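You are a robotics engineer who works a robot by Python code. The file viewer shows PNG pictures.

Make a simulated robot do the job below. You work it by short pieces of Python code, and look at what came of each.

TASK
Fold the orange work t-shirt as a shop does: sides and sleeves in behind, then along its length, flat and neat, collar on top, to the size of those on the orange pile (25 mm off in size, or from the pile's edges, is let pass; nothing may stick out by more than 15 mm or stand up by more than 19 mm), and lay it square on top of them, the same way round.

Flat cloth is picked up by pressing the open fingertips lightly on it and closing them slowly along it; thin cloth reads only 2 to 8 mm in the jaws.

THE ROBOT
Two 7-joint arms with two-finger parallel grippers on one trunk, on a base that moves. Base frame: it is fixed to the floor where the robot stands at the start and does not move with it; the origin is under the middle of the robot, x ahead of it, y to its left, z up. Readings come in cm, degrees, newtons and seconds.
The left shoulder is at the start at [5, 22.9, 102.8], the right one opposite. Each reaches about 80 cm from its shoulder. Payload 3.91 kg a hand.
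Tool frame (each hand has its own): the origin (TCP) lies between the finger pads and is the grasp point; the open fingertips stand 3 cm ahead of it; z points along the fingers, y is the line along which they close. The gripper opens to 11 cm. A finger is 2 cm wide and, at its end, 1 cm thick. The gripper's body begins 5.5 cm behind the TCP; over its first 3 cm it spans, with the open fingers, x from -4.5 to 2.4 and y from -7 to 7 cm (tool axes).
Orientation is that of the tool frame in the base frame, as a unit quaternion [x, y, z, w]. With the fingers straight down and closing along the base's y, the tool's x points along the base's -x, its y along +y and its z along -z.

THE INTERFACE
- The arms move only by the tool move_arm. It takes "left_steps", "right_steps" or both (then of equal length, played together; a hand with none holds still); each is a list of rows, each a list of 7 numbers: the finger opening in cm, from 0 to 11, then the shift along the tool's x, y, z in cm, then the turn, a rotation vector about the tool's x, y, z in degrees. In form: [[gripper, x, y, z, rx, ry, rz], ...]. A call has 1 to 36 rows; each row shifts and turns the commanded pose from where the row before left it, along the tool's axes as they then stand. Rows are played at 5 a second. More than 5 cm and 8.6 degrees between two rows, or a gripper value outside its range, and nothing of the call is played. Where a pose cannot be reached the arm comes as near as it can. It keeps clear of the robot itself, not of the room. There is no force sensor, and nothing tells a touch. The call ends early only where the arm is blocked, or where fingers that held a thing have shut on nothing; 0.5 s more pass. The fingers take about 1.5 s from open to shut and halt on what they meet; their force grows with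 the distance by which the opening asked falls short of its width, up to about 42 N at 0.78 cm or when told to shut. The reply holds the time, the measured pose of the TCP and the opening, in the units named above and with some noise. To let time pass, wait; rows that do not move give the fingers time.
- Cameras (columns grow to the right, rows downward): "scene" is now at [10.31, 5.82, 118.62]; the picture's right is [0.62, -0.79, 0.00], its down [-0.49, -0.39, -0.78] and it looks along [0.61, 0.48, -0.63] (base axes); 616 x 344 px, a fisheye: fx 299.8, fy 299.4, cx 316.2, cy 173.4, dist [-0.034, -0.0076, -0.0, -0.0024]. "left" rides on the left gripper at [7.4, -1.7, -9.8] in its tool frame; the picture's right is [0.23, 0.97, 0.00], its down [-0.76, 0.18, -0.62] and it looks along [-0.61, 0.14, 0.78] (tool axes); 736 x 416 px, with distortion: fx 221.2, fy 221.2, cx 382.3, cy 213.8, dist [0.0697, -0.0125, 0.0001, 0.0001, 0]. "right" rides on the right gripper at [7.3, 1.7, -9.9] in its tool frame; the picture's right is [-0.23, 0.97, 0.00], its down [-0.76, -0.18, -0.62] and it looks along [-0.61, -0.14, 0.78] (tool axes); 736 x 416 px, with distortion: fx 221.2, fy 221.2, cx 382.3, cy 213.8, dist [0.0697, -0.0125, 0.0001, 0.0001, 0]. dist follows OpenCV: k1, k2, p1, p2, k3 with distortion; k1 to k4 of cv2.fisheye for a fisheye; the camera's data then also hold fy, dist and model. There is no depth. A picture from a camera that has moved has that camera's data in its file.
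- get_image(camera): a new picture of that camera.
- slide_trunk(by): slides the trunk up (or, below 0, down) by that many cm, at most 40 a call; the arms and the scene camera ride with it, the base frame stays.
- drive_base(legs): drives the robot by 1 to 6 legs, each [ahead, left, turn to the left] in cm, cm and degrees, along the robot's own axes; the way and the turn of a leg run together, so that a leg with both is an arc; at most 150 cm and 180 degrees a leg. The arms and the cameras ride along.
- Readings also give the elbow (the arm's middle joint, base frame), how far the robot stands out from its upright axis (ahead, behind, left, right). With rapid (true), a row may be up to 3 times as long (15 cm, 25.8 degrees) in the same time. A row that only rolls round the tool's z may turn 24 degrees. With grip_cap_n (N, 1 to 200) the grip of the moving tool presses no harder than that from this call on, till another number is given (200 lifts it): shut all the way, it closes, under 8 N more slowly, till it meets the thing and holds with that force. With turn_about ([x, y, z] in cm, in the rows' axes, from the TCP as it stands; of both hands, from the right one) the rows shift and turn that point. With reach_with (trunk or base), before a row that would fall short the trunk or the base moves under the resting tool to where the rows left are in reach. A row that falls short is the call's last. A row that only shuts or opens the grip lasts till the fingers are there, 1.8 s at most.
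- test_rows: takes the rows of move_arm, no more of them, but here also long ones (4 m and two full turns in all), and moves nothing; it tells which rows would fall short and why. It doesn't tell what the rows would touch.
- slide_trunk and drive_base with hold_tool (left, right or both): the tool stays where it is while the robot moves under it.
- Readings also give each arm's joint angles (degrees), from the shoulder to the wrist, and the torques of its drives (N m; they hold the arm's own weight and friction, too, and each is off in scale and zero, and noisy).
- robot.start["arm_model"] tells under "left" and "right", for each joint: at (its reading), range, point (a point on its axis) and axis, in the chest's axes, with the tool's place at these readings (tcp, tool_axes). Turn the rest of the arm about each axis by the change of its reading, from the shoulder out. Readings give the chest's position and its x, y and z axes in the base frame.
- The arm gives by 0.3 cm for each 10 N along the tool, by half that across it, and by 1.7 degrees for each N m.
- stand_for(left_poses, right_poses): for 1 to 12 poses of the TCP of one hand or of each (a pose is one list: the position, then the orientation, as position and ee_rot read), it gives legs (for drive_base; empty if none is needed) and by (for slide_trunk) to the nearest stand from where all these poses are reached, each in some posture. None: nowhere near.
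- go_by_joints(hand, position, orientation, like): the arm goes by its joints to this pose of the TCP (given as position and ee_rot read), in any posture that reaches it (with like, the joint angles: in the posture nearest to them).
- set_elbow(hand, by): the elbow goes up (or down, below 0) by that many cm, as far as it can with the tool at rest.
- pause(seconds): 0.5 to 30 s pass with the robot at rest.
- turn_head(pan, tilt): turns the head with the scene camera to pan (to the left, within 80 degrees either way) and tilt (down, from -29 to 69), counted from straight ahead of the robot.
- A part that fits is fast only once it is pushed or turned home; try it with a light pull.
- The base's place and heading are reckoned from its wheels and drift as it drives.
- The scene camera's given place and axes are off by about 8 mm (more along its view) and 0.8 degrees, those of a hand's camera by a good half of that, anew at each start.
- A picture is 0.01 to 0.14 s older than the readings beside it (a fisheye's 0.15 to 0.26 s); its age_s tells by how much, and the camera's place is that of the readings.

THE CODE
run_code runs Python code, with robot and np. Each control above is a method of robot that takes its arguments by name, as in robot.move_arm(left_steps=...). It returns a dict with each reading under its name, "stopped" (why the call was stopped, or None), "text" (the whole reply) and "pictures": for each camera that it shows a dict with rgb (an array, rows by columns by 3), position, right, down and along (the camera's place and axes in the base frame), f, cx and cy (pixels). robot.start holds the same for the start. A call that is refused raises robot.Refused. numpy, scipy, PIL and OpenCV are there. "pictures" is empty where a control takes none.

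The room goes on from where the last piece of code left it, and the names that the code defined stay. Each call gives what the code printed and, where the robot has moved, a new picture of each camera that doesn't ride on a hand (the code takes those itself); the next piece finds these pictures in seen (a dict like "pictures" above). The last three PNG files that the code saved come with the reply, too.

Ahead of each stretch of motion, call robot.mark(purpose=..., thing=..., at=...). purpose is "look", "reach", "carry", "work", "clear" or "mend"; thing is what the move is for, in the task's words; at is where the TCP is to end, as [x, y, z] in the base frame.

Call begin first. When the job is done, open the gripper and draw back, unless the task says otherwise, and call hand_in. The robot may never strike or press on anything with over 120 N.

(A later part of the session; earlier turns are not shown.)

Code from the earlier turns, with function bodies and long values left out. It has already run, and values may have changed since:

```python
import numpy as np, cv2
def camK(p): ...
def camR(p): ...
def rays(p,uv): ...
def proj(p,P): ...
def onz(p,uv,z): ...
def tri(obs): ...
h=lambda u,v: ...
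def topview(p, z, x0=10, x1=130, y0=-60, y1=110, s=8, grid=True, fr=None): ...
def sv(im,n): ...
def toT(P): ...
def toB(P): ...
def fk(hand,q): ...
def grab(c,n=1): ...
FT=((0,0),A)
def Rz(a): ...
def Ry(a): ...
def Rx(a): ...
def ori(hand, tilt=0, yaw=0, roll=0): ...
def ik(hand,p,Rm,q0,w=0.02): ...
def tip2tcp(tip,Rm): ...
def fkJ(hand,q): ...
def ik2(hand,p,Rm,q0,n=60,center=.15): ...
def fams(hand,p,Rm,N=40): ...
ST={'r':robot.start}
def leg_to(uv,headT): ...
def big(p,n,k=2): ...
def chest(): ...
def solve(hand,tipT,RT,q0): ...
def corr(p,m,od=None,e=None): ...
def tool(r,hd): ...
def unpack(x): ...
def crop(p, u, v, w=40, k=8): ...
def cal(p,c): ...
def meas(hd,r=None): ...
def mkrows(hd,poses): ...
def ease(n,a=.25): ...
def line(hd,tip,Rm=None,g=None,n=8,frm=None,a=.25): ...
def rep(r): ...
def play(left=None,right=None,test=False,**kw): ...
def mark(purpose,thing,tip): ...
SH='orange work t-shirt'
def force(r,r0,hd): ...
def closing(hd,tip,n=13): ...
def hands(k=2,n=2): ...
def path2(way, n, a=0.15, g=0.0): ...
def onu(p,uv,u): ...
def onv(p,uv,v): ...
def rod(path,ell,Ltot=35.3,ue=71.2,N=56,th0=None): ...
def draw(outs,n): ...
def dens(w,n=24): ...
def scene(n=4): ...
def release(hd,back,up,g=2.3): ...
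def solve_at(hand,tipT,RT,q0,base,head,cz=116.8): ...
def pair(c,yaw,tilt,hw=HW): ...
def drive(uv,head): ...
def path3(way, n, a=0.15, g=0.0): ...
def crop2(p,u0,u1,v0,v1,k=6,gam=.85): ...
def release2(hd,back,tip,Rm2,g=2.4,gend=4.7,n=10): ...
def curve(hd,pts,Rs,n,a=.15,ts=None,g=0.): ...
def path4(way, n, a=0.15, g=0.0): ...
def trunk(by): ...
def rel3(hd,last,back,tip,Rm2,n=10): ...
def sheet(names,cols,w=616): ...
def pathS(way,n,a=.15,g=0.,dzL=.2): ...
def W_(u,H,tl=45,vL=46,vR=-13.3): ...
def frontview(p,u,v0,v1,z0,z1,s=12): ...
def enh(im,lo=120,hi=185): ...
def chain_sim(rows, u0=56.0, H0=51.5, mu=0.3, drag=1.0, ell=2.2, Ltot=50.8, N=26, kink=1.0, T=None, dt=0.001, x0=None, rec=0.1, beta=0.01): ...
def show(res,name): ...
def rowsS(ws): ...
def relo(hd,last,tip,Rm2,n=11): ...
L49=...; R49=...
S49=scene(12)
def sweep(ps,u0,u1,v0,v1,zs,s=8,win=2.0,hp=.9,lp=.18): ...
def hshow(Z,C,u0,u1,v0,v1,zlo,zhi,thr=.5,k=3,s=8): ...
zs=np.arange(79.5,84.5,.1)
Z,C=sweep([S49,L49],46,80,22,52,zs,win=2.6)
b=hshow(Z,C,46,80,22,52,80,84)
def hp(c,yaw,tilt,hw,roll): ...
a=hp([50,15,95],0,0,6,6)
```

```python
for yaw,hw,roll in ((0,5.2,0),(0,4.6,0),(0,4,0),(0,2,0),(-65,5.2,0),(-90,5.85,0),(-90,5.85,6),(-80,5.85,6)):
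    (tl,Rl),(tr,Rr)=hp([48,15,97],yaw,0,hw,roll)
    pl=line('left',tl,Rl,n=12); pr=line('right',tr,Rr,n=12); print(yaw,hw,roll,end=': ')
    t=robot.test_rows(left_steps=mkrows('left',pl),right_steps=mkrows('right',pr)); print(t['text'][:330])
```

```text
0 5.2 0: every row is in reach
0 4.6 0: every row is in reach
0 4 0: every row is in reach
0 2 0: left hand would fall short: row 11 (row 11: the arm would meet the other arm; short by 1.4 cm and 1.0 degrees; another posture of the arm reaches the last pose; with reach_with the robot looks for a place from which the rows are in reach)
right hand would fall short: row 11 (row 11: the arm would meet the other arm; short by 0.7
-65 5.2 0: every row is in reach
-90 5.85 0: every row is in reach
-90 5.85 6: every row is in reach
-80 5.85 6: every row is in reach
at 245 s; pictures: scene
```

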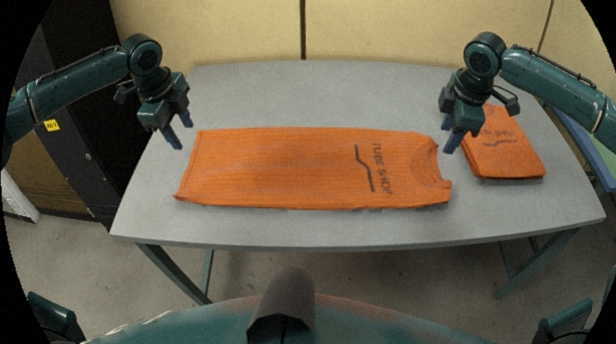

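```python
def segd(a,b,c,d):
    s=np.linspace(0,1,25)[:,None]; P=a+(b-a)*s; Q=c+(d-c)*s; return np.linalg.norm(P[:,None]-Q[None],axis=2).min()
def both(poses,base,head,cz,qL,qR):
    o=[];out=[]
    for hd,(t,Rm),q in zip(('left','right'),poses,(qL,qR)):
        q,e,m,_=solve_at(hd,t,Rm,q,base,head,cz); T,R_,pts,J=fkJ(hd,q); o.append((pts[3],pts[5],T-R_[:,2]*5.5)); out.append((q,e,m))
    (eL,wL,tL),(eR,wR,tR)=o; fl=wL+(eL-wL)*.15; fr_=wR+(eR-wR)*.15
    return out,dict(fL_hR=segd(eL,fl,wR,tR),fR_hL=segd(eR,fr_,wL,tL),f_f=segd(eL,fl,eR,fr_),w_w=np.linalg.norm(wL-wR))
qL0,qR0=ST['r']['left_joint angles'],ST['r']['right_joint angles']
for base,head in (((12,15),0),((12,22),-15),((13,26),-25),((14,32),-30),((15,38),-35)):
  for cz in (120,):
    print(base,head,cz); qL,qR=qL0,qR0
    for c,yaw in (([63.3,14.2,92],-50),([63.3,14.2,80.6],-91),([63.3,6,100],-91),([62,-2,118],-80)):
        out,d=both(hp(c,yaw,0,5.85,4),base,head,cz,qL,qR); qL,qR=out[0][0],out[1][0]
        print('   ',c,[np.round(x[0]).astype(int).tolist() for x in out],[round(x[1],1) for x in out],[round(x[2]) for x in out],{k:round(v,1) for k,v in d.items()})
```

```text
(12, 15) 0 120
    [63.3, 14.2, 92] [[88, 7, -99, 56, 97, -81, -92], [89, 23, -99, 94, 86, -77, 32]] [np.float64(0.0), np.float64(0.0)] [30, 38] {'fL_hR': np.float64(15.1), 'fR_hL': np.float64(18.8), 'f_f': np.float64(19.4), 'w_w': np.float64(14.8)}
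    [63.3, 14.2, 80.6] [[72, -19, -92, 7, 86, -77, -154], [74, 13, -100, 84, 71, -74, 77]] [np.float64(0.1), np.float64(0.0)] [4, 36] {'fL_hR': np.float64(6.9), 'fR_hL': np.float64(16.6), 'f_f': np.float64(10.4), 'w_w': np.float64(14.6)}
    [63.3, 6, 100] [[92, -23, -88, 2, 91, -95, -149], [101, 30, -100, 102, 94, -83, 73]] [np.float64(7.9), np.float64(0.0)] [0, 32] {'fL_hR': np.float64(12.6), 'fR_hL': np.float64(21.6), 'f_f': np.float64(17.1), 'w_w': np.float64(18.2)}
    [62, -2, 118] [[112, -23, -82, 2, 98, -107, -131], [128, 41, -104, 98, 117, -95, 45]] [np.float64(13.1), np.float64(0.0)] [0, 20] {'fL_hR': np.float64(20.4), 'fR_hL': np.float64(25.7), 'f_f': np.float64(24.8), 'w_w': np.float64(21.6)}
(12, 22) -15 120
    [63.3, 14.2, 92] [[89, 21, -100, 70, 97, -79, -78], [88, 12, -98, 83, 88, -77, 16]] [np.float64(0.0), np.float64(0.0)] [36, 35] {'fL_hR': np.float64(16.1), 'fR_hL': np.float64(19.2), 'f_f': np.float64(20.5), 'w_w': np.float64(14.8)}
    [63.3, 14.2, 80.6] [[74, 5, -96, 41, 88, -76, -129], [73, 4, -99, 75, 72, -74, 61]] [np.float64(0.0), np.float64(0.0)] [28, 27] {'fL_hR': np.float64(11.3), 'fR_hL': np.float64(17.6), 'f_f': np.float64(15.2), 'w_w': np.float64(14.8)}
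    [63.3, 6, 100] [[93, -11, -93, 23, 97, -94, -131], [99, 20, -98, 91, 95, -82, 57]] [np.float64(0.0), np.float64(0.0)] [12, 33] {'fL_hR': np.float64(10.4), 'fR_hL': np.float64(17.9), 'f_f': np.float64(14.8), 'w_w': np.float64(14.8)}
    [62, -2, 118] [[111, -23, -88, 2, 102, -107, -124], [124, 29, -103, 83, 117, -94, 28]] [np.float64(5.6), np.float64(0.0)] [0, 21] {'fL_hR': np.float64(14.1), 'fR_hL': np.float64(19.2), 'f_f': np.float64(18.5), 'w_w': np.float64(14.8)}
(13, 26) -25 120
    [63.3, 14.2, 92] [[90, 32, -101, 80, 95, -78, -68], [87, 5, -98, 76, 89, -78, 6]] [np.float64(0.0), np.float64(0.0)] [37, 28] {'fL_hR': np.float64(16.8), 'fR_hL': np.float64(19.2), 'f_f': np.float64(21.1), 'w_w': np.float64(14.8)}
    [63.3, 14.2, 80.6] [[75, 17, -97, 55, 88, -74, -118], [72, -2, -98, 70, 72, -74, 51]] [np.float64(0.0), np.float64(0.0)] [40, 21] {'fL_hR': np.float64(13.0), 'fR_hL': np.float64(18.1), 'f_f': np.float64(17.0), 'w_w': np.float64(14.8)}
    [63.3, 6, 100] [[95, 4, -97, 43, 101, -91, -118], [98, 12, -97, 83, 95, -83, 47]] [np.float64(0.0), np.float64(0.0)] [24, 32] {'fL_hR': np.float64(12.6), 'fR_hL': np.float64(18.3), 'f_f': np.float64(17.0), 'w_w': np.float64(14.8)}
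    [62, -2, 118] [[110, -13, -92, 17, 107, -106, -113], [121, 19, -102, 73, 117, -94, 17]] [np.float64(3.6), np.float64(0.0)] [9, 21] {'fL_hR': np.float64(12.6), 'fR_hL': np.float64(17.3), 'f_f': np.float64(17.0), 'w_w': np.float64(12.9)}
(14, 32) -30 120
    [63.3, 14.2, 92] [[90, 30, -100, 78, 95, -78, -63], [87, 6, -97, 74, 90, -78, -2]] [np.float64(0.0), np.float64(0.0)] [37, 29] {'fL_hR': np.float64(17.1), 'fR_hL': np.float64(19.2), 'f_f': np.float64(21.3), 'w_w': np.float64(14.8)}
    [63.3, 14.2, 80.6] [[75, 15, -97, 51, 88, -74, -114], [72, 1, -98, 70, 73, -73, 44]] [np.float64(0.0), np.float64(0.0)] [38, 24] {'fL_hR': np.float64(13.3), 'fR_hL': np.float64(18.4), 'f_f': np.float64(17.4), 'w_w': np.float64(14.8)}
    [63.3, 6, 100] [[93, -1, -95, 32, 100, -92, -118], [97, 13, -97, 80, 96, -83, 38]] [np.float64(0.0), np.float64(0.0)] [22, 32] {'fL_hR': np.float64(12.5), 'fR_hL': np.float64(18.7), 'f_f': np.float64(17.1), 'w_w': np.float64(14.8)}
    [62, -2, 118] [[110, -20, -91, 2, 103, -107, -116], [120, 18, -103, 66, 116, -95, 7]] [np.float64(5.0), np.float64(0.0)] [0, 20] {'fL_hR': np.float64(13.0), 'fR_hL': np.float64(17.2), 'f_f': np.float64(16.8), 'w_w': np.float64(13.0)}
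(15, 38) -35 120
    [63.3, 14.2, 92] [[89, 27, -100, 74, 96, -78, -59], [87, 7, -97, 69, 91, -78, -12]] [np.float64(0.0), np.float64(0.0)] [37, 30] {'fL_hR': np.float64(17.3), 'fR_hL': np.float64(19.1), 'f_f': np.float64(21.3), 'w_w': np.float64(14.8)}
    [63.3, 14.2, 80.6] [[74, 11, -96, 44, 89, -75, -113], [72, 2, -98, 67, 74, -72, 35]] [np.float64(0.0), np.float64(0.0)] [34, 25] {'fL_hR': np.float64(13.5), 'fR_hL': np.float64(18.7), 'f_f': np.float64(17.7), 'w_w': np.float64(14.8)}
    [63.3, 6, 100] [[92, -11, -90, 12, 94, -94, -124], [97, 13, -97, 74, 96, -83, 27]] [np.float64(0.4), np.float64(0.0)] [10, 32] {'fL_hR': np.float64(11.7), 'fR_hL': np.float64(18.7), 'f_f': np.float64(16.1), 'w_w': np.float64(14.5)}
    [62, -2, 118] [[108, -11, -85, 17, 98, -104, -104], [117, 14, -103, 54, 115, -97, -5]] [np.float64(6.9), np.float64(0.0)] [11, 18] {'fL_hR': np.float64(15.1), 'fR_hL': np.float64(17.1), 'f_f': np.float64(18.0), 'w_w': np.float64(13.7)}
at 245 s; pictures: none, as the robot has not moved
```

```python
mark('reach',SH,[57.5,14.3,80.3])
r=drive((14.5,24),-25)
L50=cal(grab('left',3),'left'); R50=cal(grab('right',3),'right'); S50=scene(6)
YW=-91.2; HW=5.9; RO=4
(tl,Rl),(tr,Rr)=hp([63.2,14.2,89],YW,0,HW,RO)
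pl=curve('left',[[73,19,96],tl],[ori('left',3,-65,-2),Rl],15,a=.25,ts=[0,.5,1],g=4.7)
pr=curve('right',[[53,-1,97],tr],[ori('right',3,-65,2),Rr],15,a=.25,ts=[0,.5,1],g=4.7)
t=play(pl,pr,test=True)
if 'every row' in t['text']:
    r=play(pl,pr); L51,R51=hands(2,4)
sv(topview(S50,81,40,88,-30,60,s=16,fr=FT),'a')
```

```text
leg [ 10.8  11.5 -25. ]
base [ 14.07  23.86 120.04] -24.900000000000002
t 246.6 stopped None chest z 120.05
  left tip [74.74 24.14 96.92] err [ 0.43 -0.04 -0.08] rot [-0.2 -0.5 -0.4] g 4.65 q [100, 47, -107, 90, 91, -72, -58] tq [15.12, -1.09, 6.24, -1.13, -0.12, 0.27, 0.06]
  right tip [ 50.33 -22.91  97.05] err [0.32 0.06 0.05] rot [-0.4 -0.5  0.1] g 4.81 q [95, 51, -100, 96, 84, -78, -34] tq [12.28, -0.62, 5.64, -0.95, -0.29, -0.03, 0.1]
every row is in reach
t 250.2 stopped None chest z 119.56
  left tip [69.56 14.09 88.88] err [ 0.46  0.02 -0.12] rot [-0.5 -0.5 -0.5] g 4.65 q [89, 25, -106, 71, 98, -76, -112] tq [17.37, -0.05, 5.53, -1.08, 0.12, -0.01, 0.0]
  right tip [57.66 14.37 88.87] err [ 0.36  0.05 -0.13] rot [-0.3 -0.5  0.3] g 4.81 q [84, -2, -99, 79, 82, -78, 59] tq [12.78, -0.64, 5.62, -0.53, -0.05, -0.16, 0.05]
at 250 s; pictures: scene, l.png, r.png, a.png
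```

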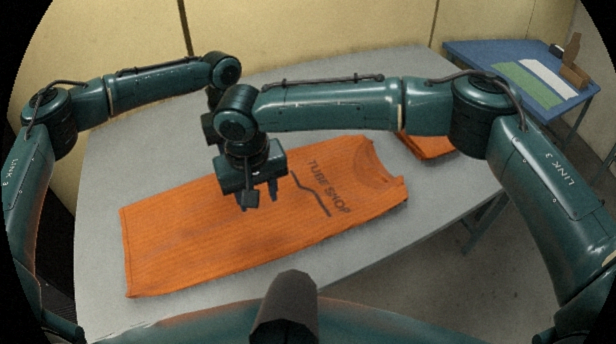

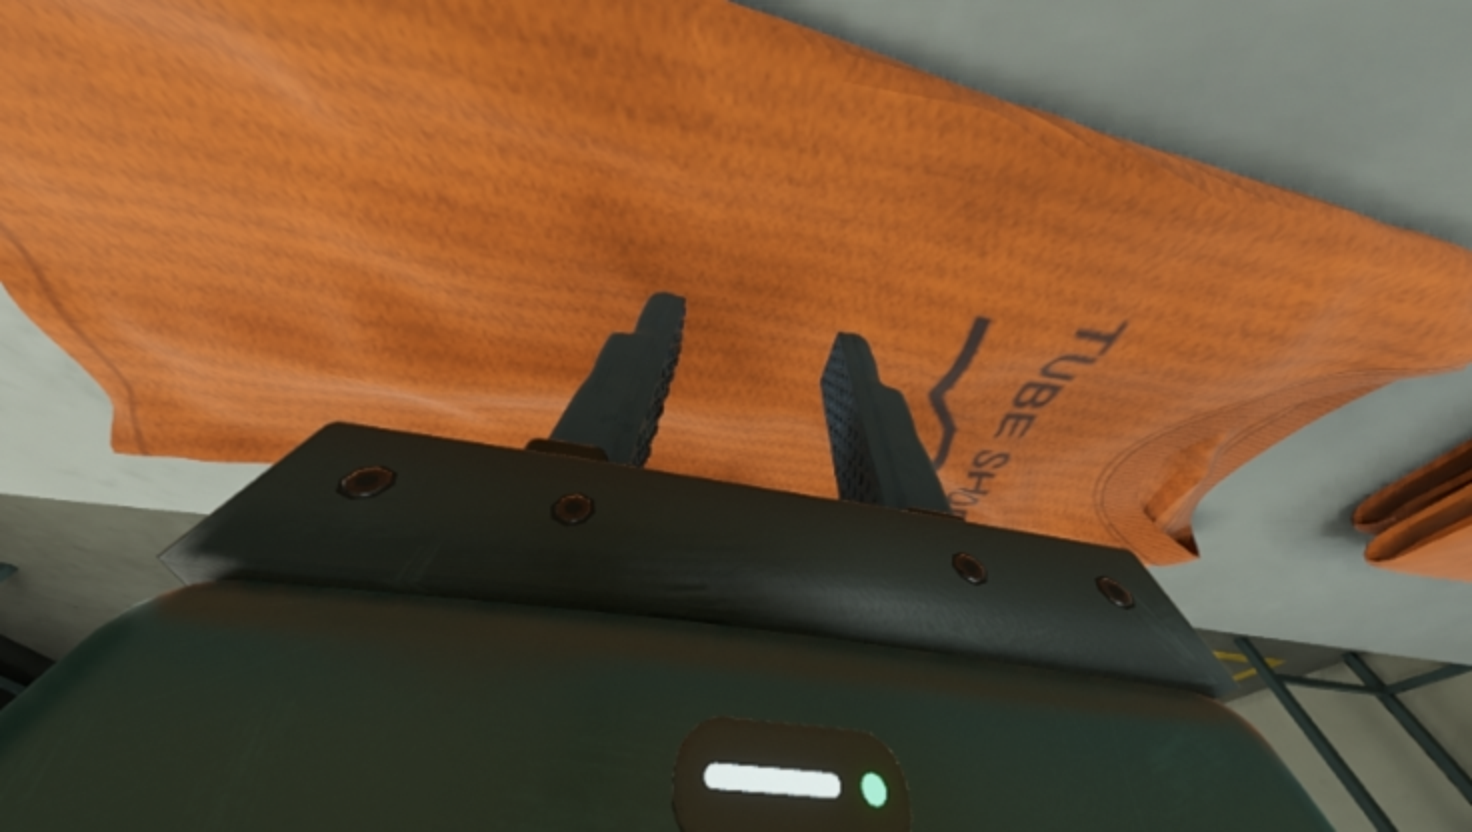

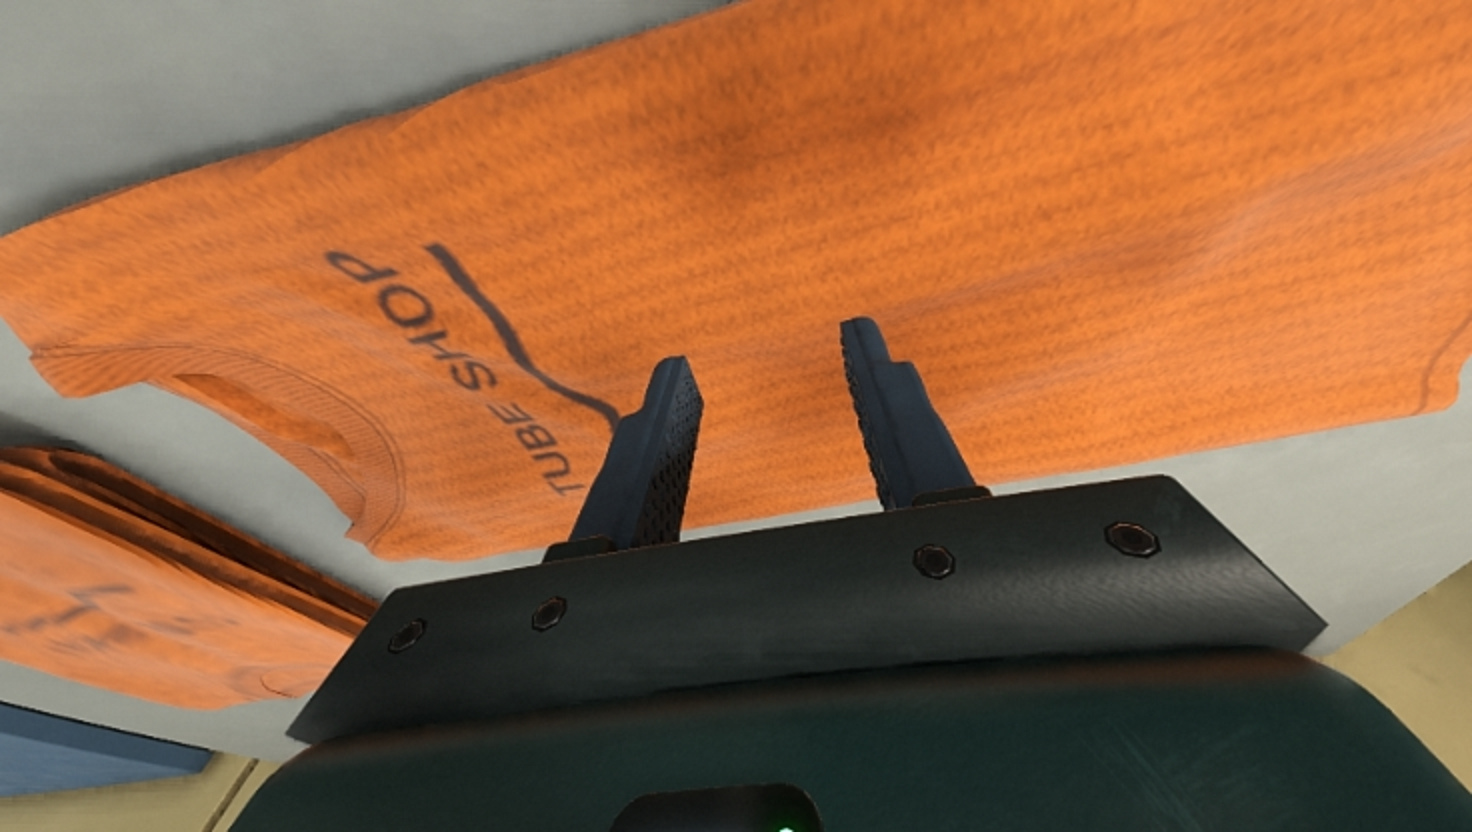

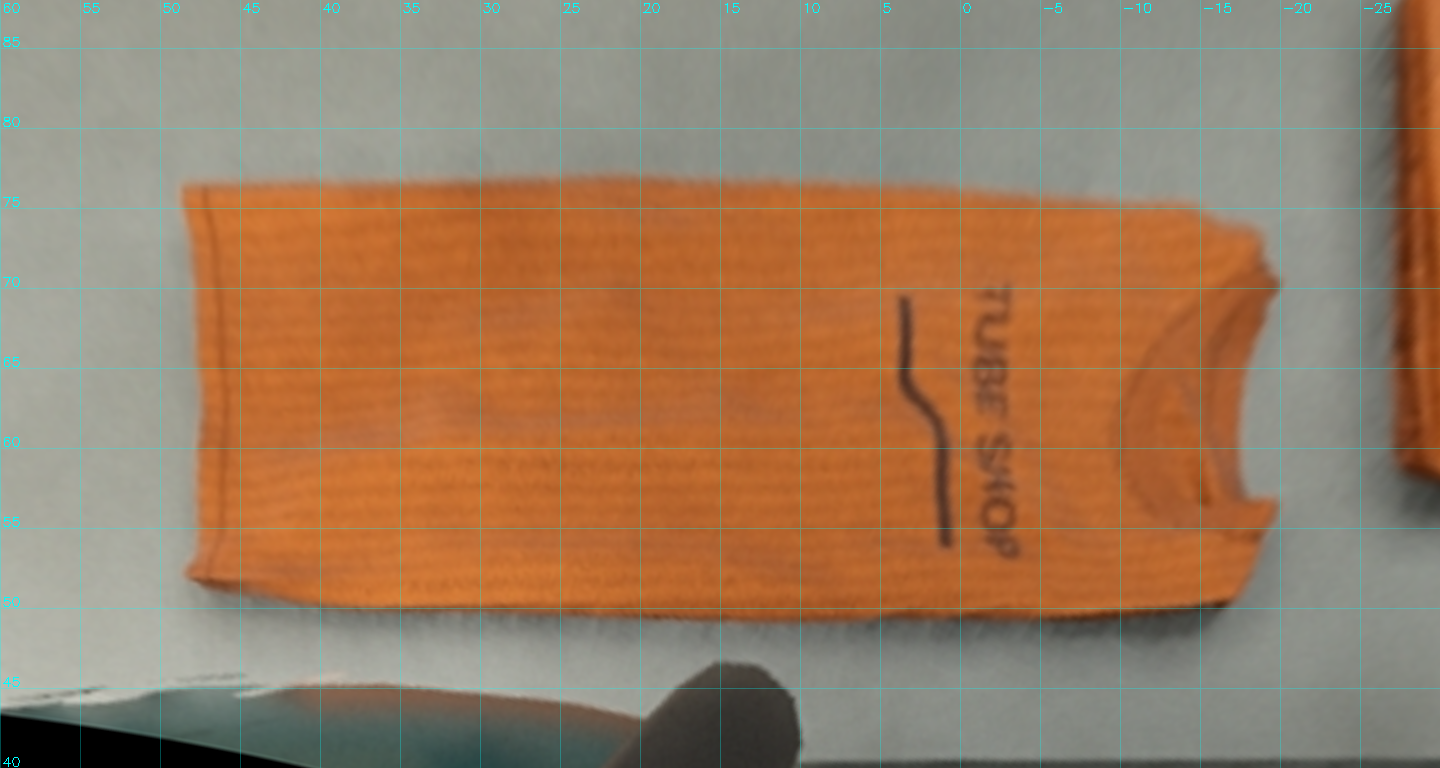

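```python
for nm,a,b in [('logo far end',(983,318),None),('T corner',(1127,322),(584,487)),('logo kink',(937,395),(612,415)),('near hem',(111,450),None),('neckline',(1094,495),(406,490))]:
    if b: X,e=tri([(L51,h(*a)),(R51,h(*b))]); print(nm,toT(X),e)
print('L',toT(onz(L51,[h(983,318),h(111,450),h(1199,556),h(730,0),h(1100,133),h(1472,250)],81.2)).round(1).tolist())
print('R',toT(onz(R51,[h(433,245),h(1457,402),h(345,537),h(740,0),h(400,110),h(0,236)],81.2)).round(1).tolist())
sv(np.vstack([topview(L51,81.1,46,80,-25,52,s=18,fr=FT),topview(R51,81.1,46,80,-25,52,s=18,fr=FT)]),'a')
Z,C=sweep([L51,R51],46,80,-20,45,np.arange(79.5,84,.07),win=2.4,hp=.6,lp=.12); sv(hshow(Z,C,46,80,-20,45,80,83,thr=.45),'b')
```

```text
T corner [69.76 -1.9  81.73] [0.97, 0.97]
logo kink [63.96  3.6  81.65] [0.31, 0.31]
neckline [62.34 -4.56 86.18] [0.15, 0.15]
L [[68.3, 2.9, 81.2], [49.7, 49.3, 81.2], [53.0, -22.7, 81.2], [76.8, 16.5, 81.2], [75.8, 2.8, 81.2], [74.7, -14.7, 81.2]]
R [[53.7, 1.1, 81.2], [75.3, 49.1, 81.2], [70.1, -19.5, 81.2], [49.7, 15.6, 81.2], [49.6, 3.4, 81.2], [49.8, -14.5, 81.2]]
at 250 s; pictures: a.png, b.png
```

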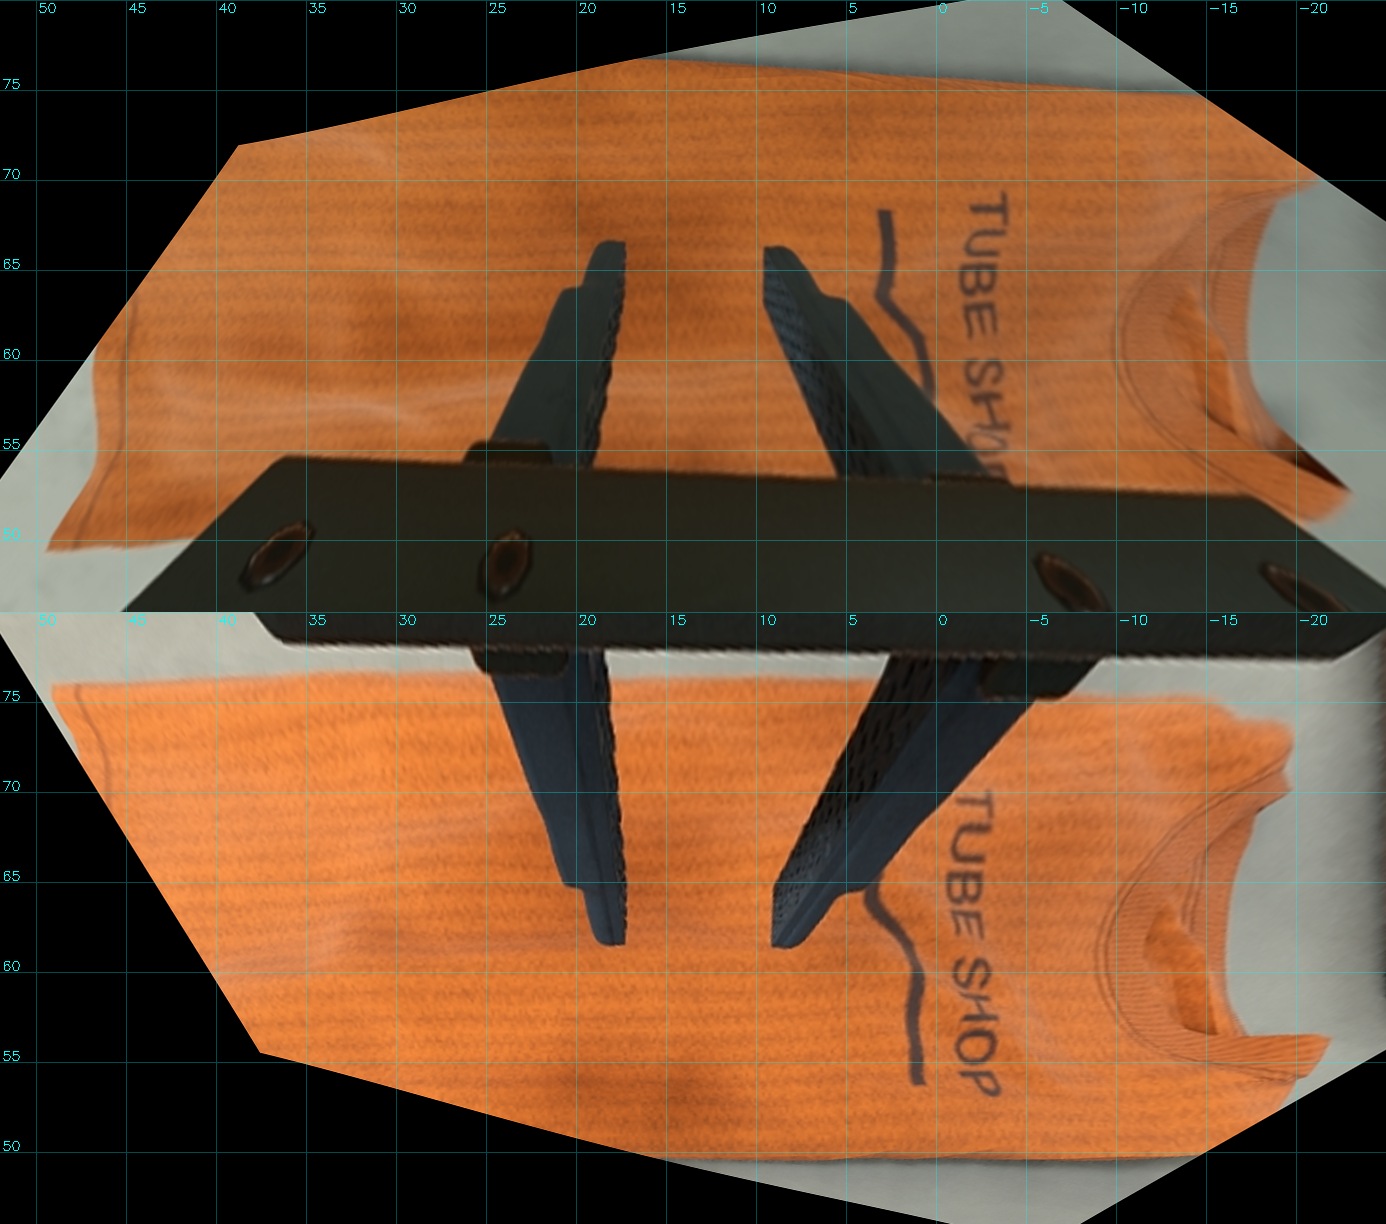

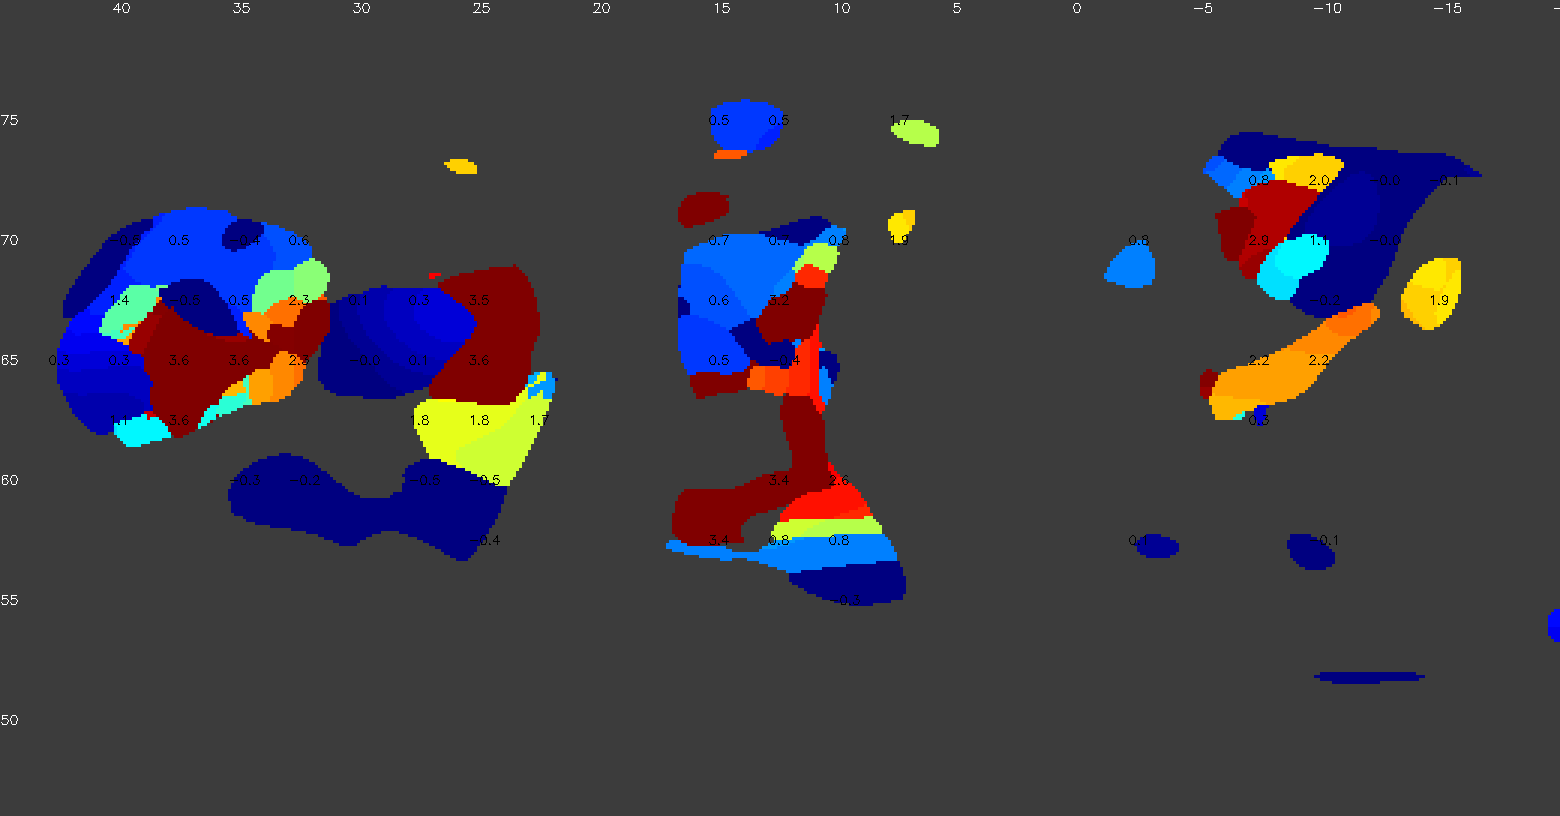

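```python
r0=ST['r']; RO=3
Rl=ori('left',0,YW,-RO); Rr=ori('right',0,YW,RO)
PL=np.array([68.75,13.65,80.45]); PR=np.array([56.85,13.9,79.95])
mark('reach',SH,PR)
r=play(line('left',PL,Rl,4.7,n=9,a=.35),line('right',PR,Rr,4.7,n=9,a=.35))
print(force(r,r0,'left'),force(r,r0,'right'))
L52,R52=hands(2,2)
```

```text
t 252.5 stopped None chest z 119.68
  left tip [69.36 13.6  80.72] err [ 0.61 -0.05  0.27] rot [-0.3 -0.6 -0.4] g 4.64 q [81, 21, -108, 64, 94, -68, -114] tq [13.74, -1.01, 4.01, -0.33, 0.12, 0.35, 0.0]
  right tip [57.29 13.96 80.33] err [0.44 0.06 0.38] rot [-0.2 -0.5  0.4] g 4.54 q [76, -4, -105, 72, 77, -71, 56] tq [9.47, -0.28, 2.3, 0.23, 0.01, -0.2, 0.07]
[ 0.1  -1.97 -7.51] [-2.4  -1.39 -7.5 ]
at 253 s; pictures: scene, l.png, r.png
```

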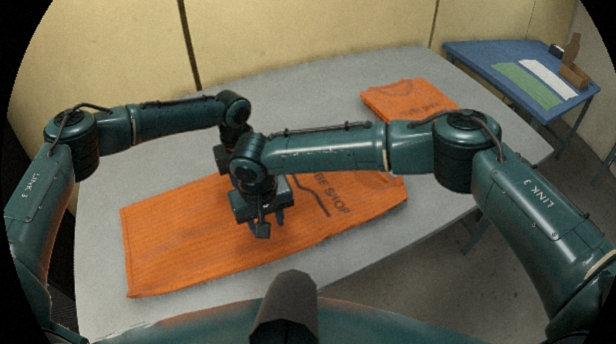

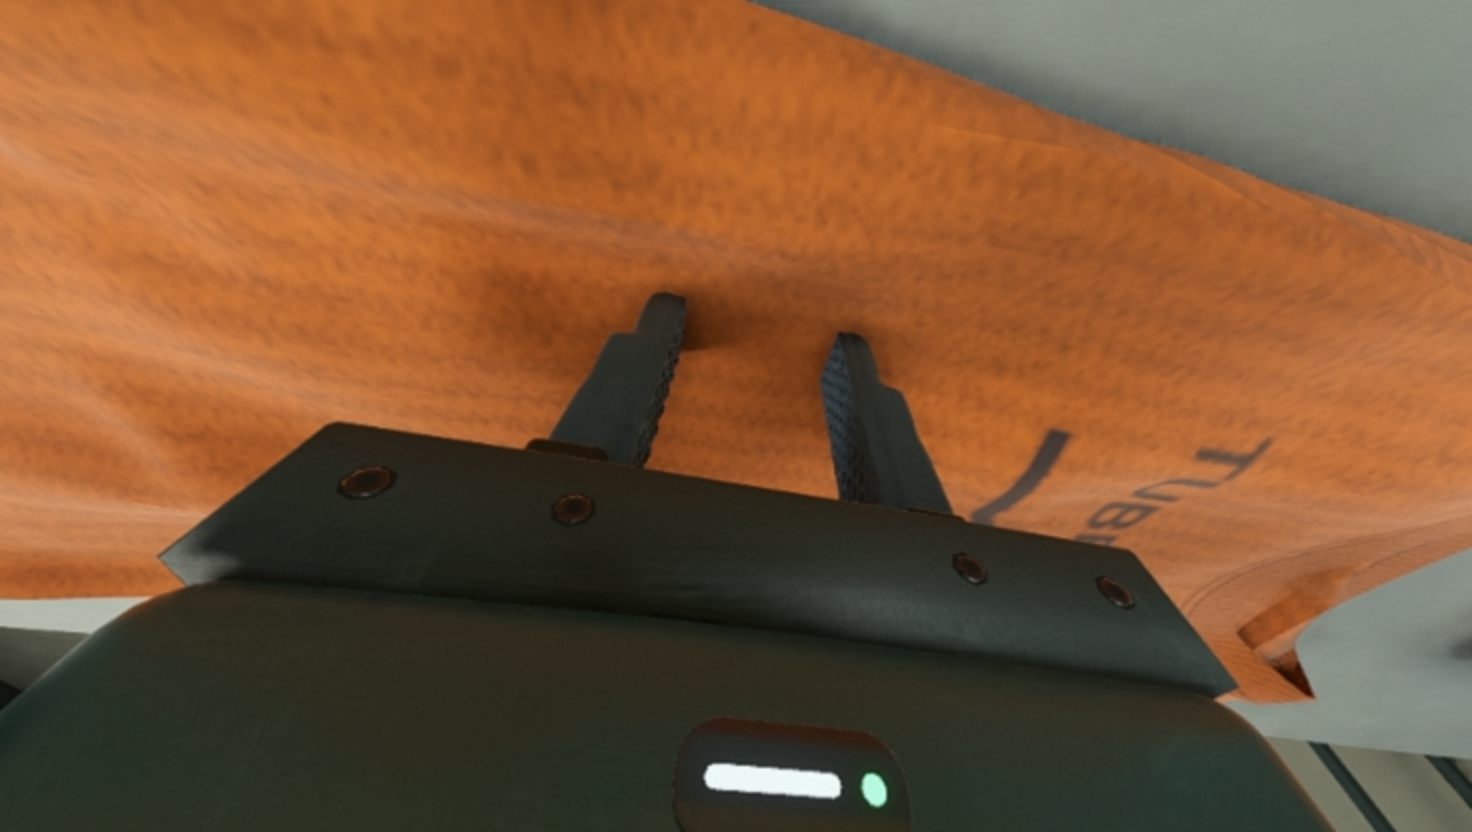

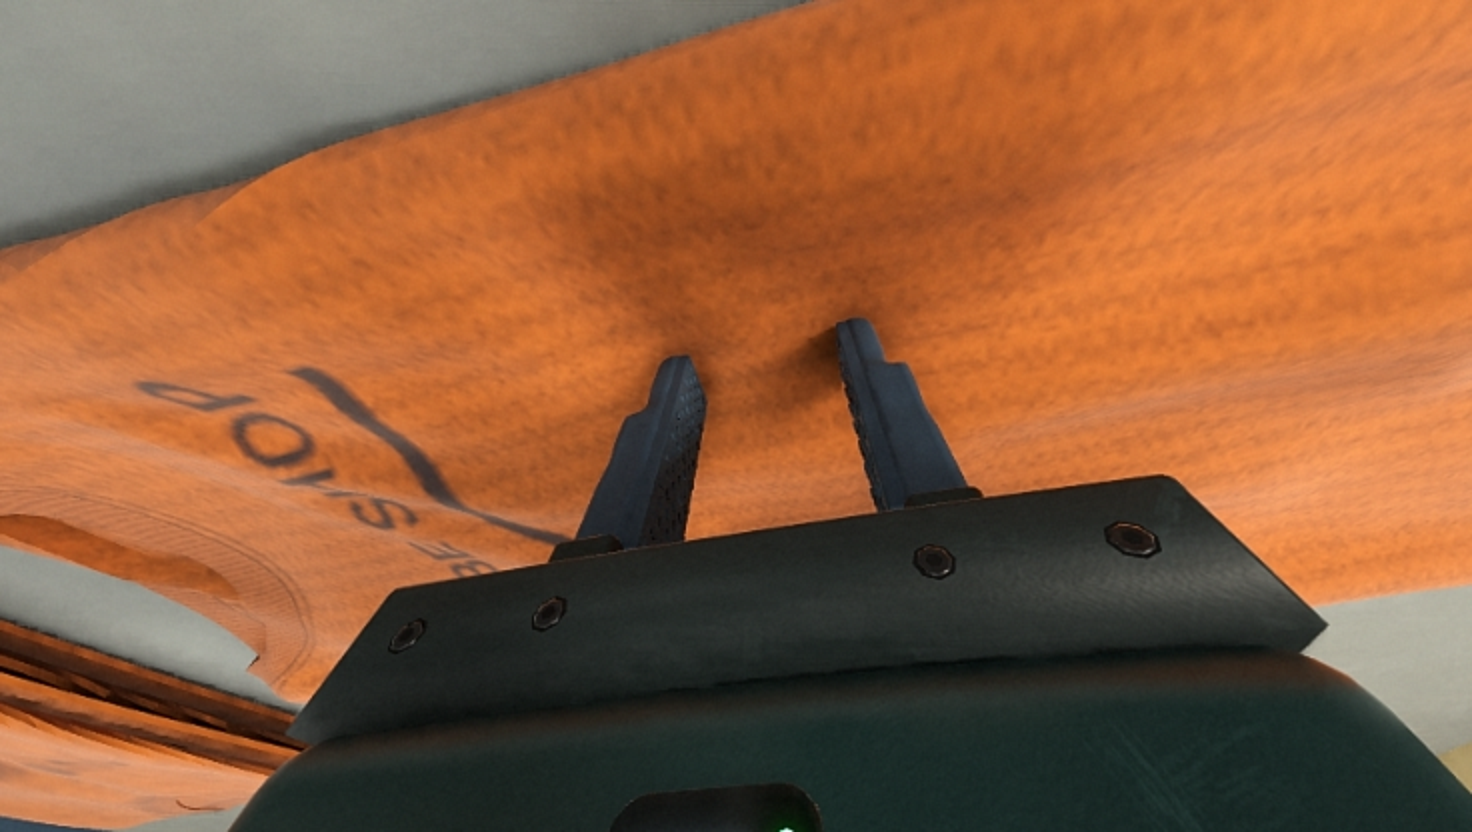

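```python
r=play(closing('left',PL,13)[1:],closing('right',PR,13)[1:])
print(force(r,r0,'left'),force(r,r0,'right'))
L53,R53=hands(2,2)
```

```text
t 262.7 stopped None chest z 119.67
  left tip [69.36 13.48 80.69] err [ 0.61 -0.17  0.24] rot [-0.5 -0.5 -0.5] g 0.23 q [81, 21, -108, 64, 94, -68, -114] tq [13.87, -0.42, 3.49, -0.92, -0.02, 0.11, 0.0]
  right tip [57.3  13.94 80.33] err [0.45 0.04 0.38] rot [-0.1 -0.8  0.1] g 0.46 q [76, -4, -105, 72, 77, -71, 56] tq [8.96, -0.46, 2.06, 0.04, -0.11, -0.16, 0.12]
[ 0.47 -0.66 -7.68] [-1.85 -0.46 -9.3 ]
at 263 s; pictures: scene, l.png, r.png
```

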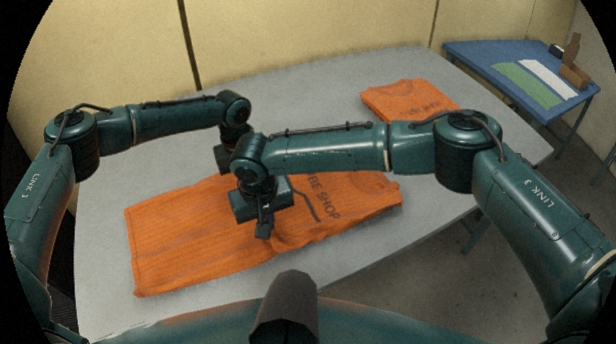

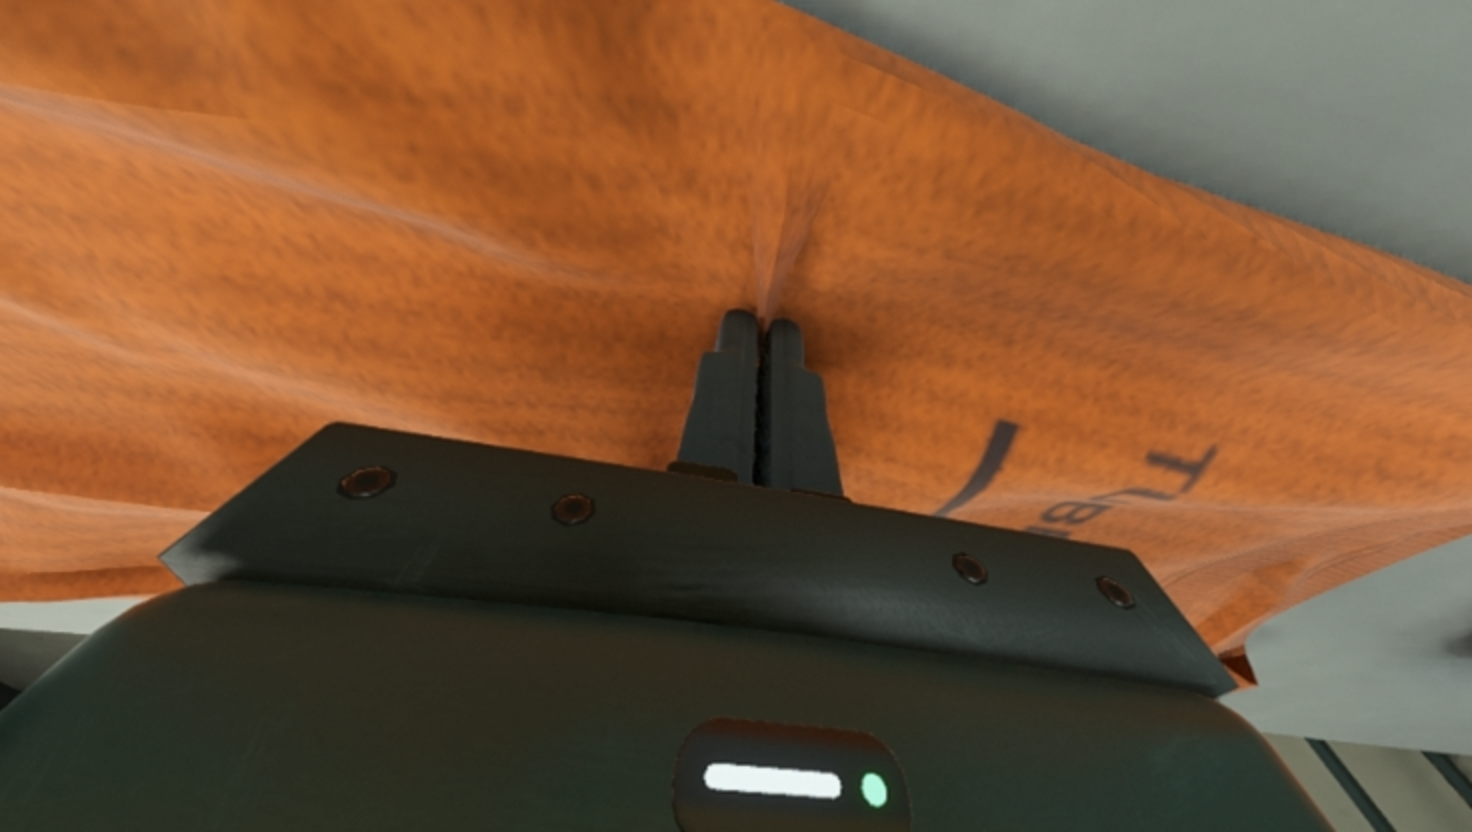

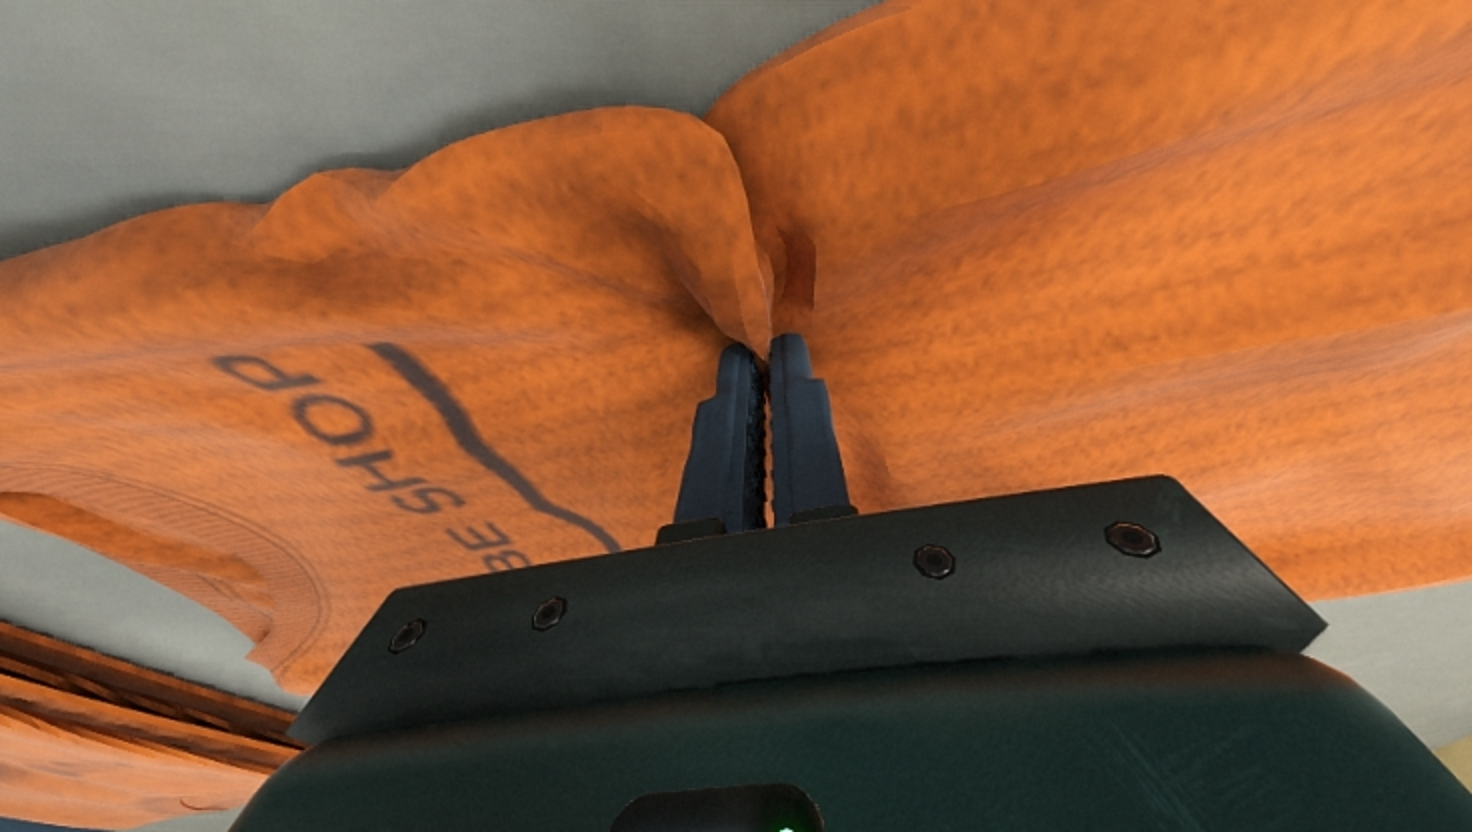

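```python
L53=cal(grab('left',6),'left'); R53=cal(grab('right',6),'right')
def flowmap(pa,pb,u0,u1,v0,v1,s=20,z=81.0):
    a=topview(pa,z,u0,u1,v0,v1,s=s,grid=False,fr=FT); b=topview(pb,z,u0,u1,v0,v1,s=s,grid=False,fr=FT)
    f=lambda im:(lambda g:(cv2.GaussianBlur(g,(0,0),1.2)-cv2.GaussianBlur(g,(0,0),6)))(np.log(im[...,0].astype(np.float32)+im[...,1]+5))
    A_,B_=f(a),f(b); out=b.copy(); w=22; R_=int(3*s)
    for i in range(w+R_//2,A_.shape[0]-w-R_//2,40):
        for j in range(w+R_,A_.shape[1]-w-R_,50):
            if (a[i-w:i+w,j-w:j+w,0].astype(int)-a[i-w:i+w,j-w:j+w,2]).min()<30: continue
            m=cv2.matchTemplate(B_[i-w-R_//2:i+w+R_//2,j-w-R_:j+w+R_],A_[i-w:i+w,j-w:j+w],cv2.TM_CCOEFF_NORMED); _,mx,_,(x,y)=cv2.minMaxLoc(m)
            if mx>.42: cv2.arrowedLine(out,(j,i),(j+x-R_,i+y-R_//2),(255,255,255),1,tipLength=.15); cv2.putText(out,f'{-(x-R_)/s:.1f}',(j-10,i-5),0,.38,(0,0,0),1)
    return out
sv(np.vstack([flowmap(L52,L53,60,80,-8,36,s=28),flowmap(R52,R53,46,66,-8,36,s=28)]),'a')
sv(np.hstack([crop2(L53,660,880,150,420,k=7,gam=.7),crop2(R53,660,880,150,420,k=7,gam=.7)]),'b')
sv(sheet(['L12','R12','L13','R13','L14','R14'],2,736),'c')
```

```text
at 263 s; pictures: a.png, b.png, c.png
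```

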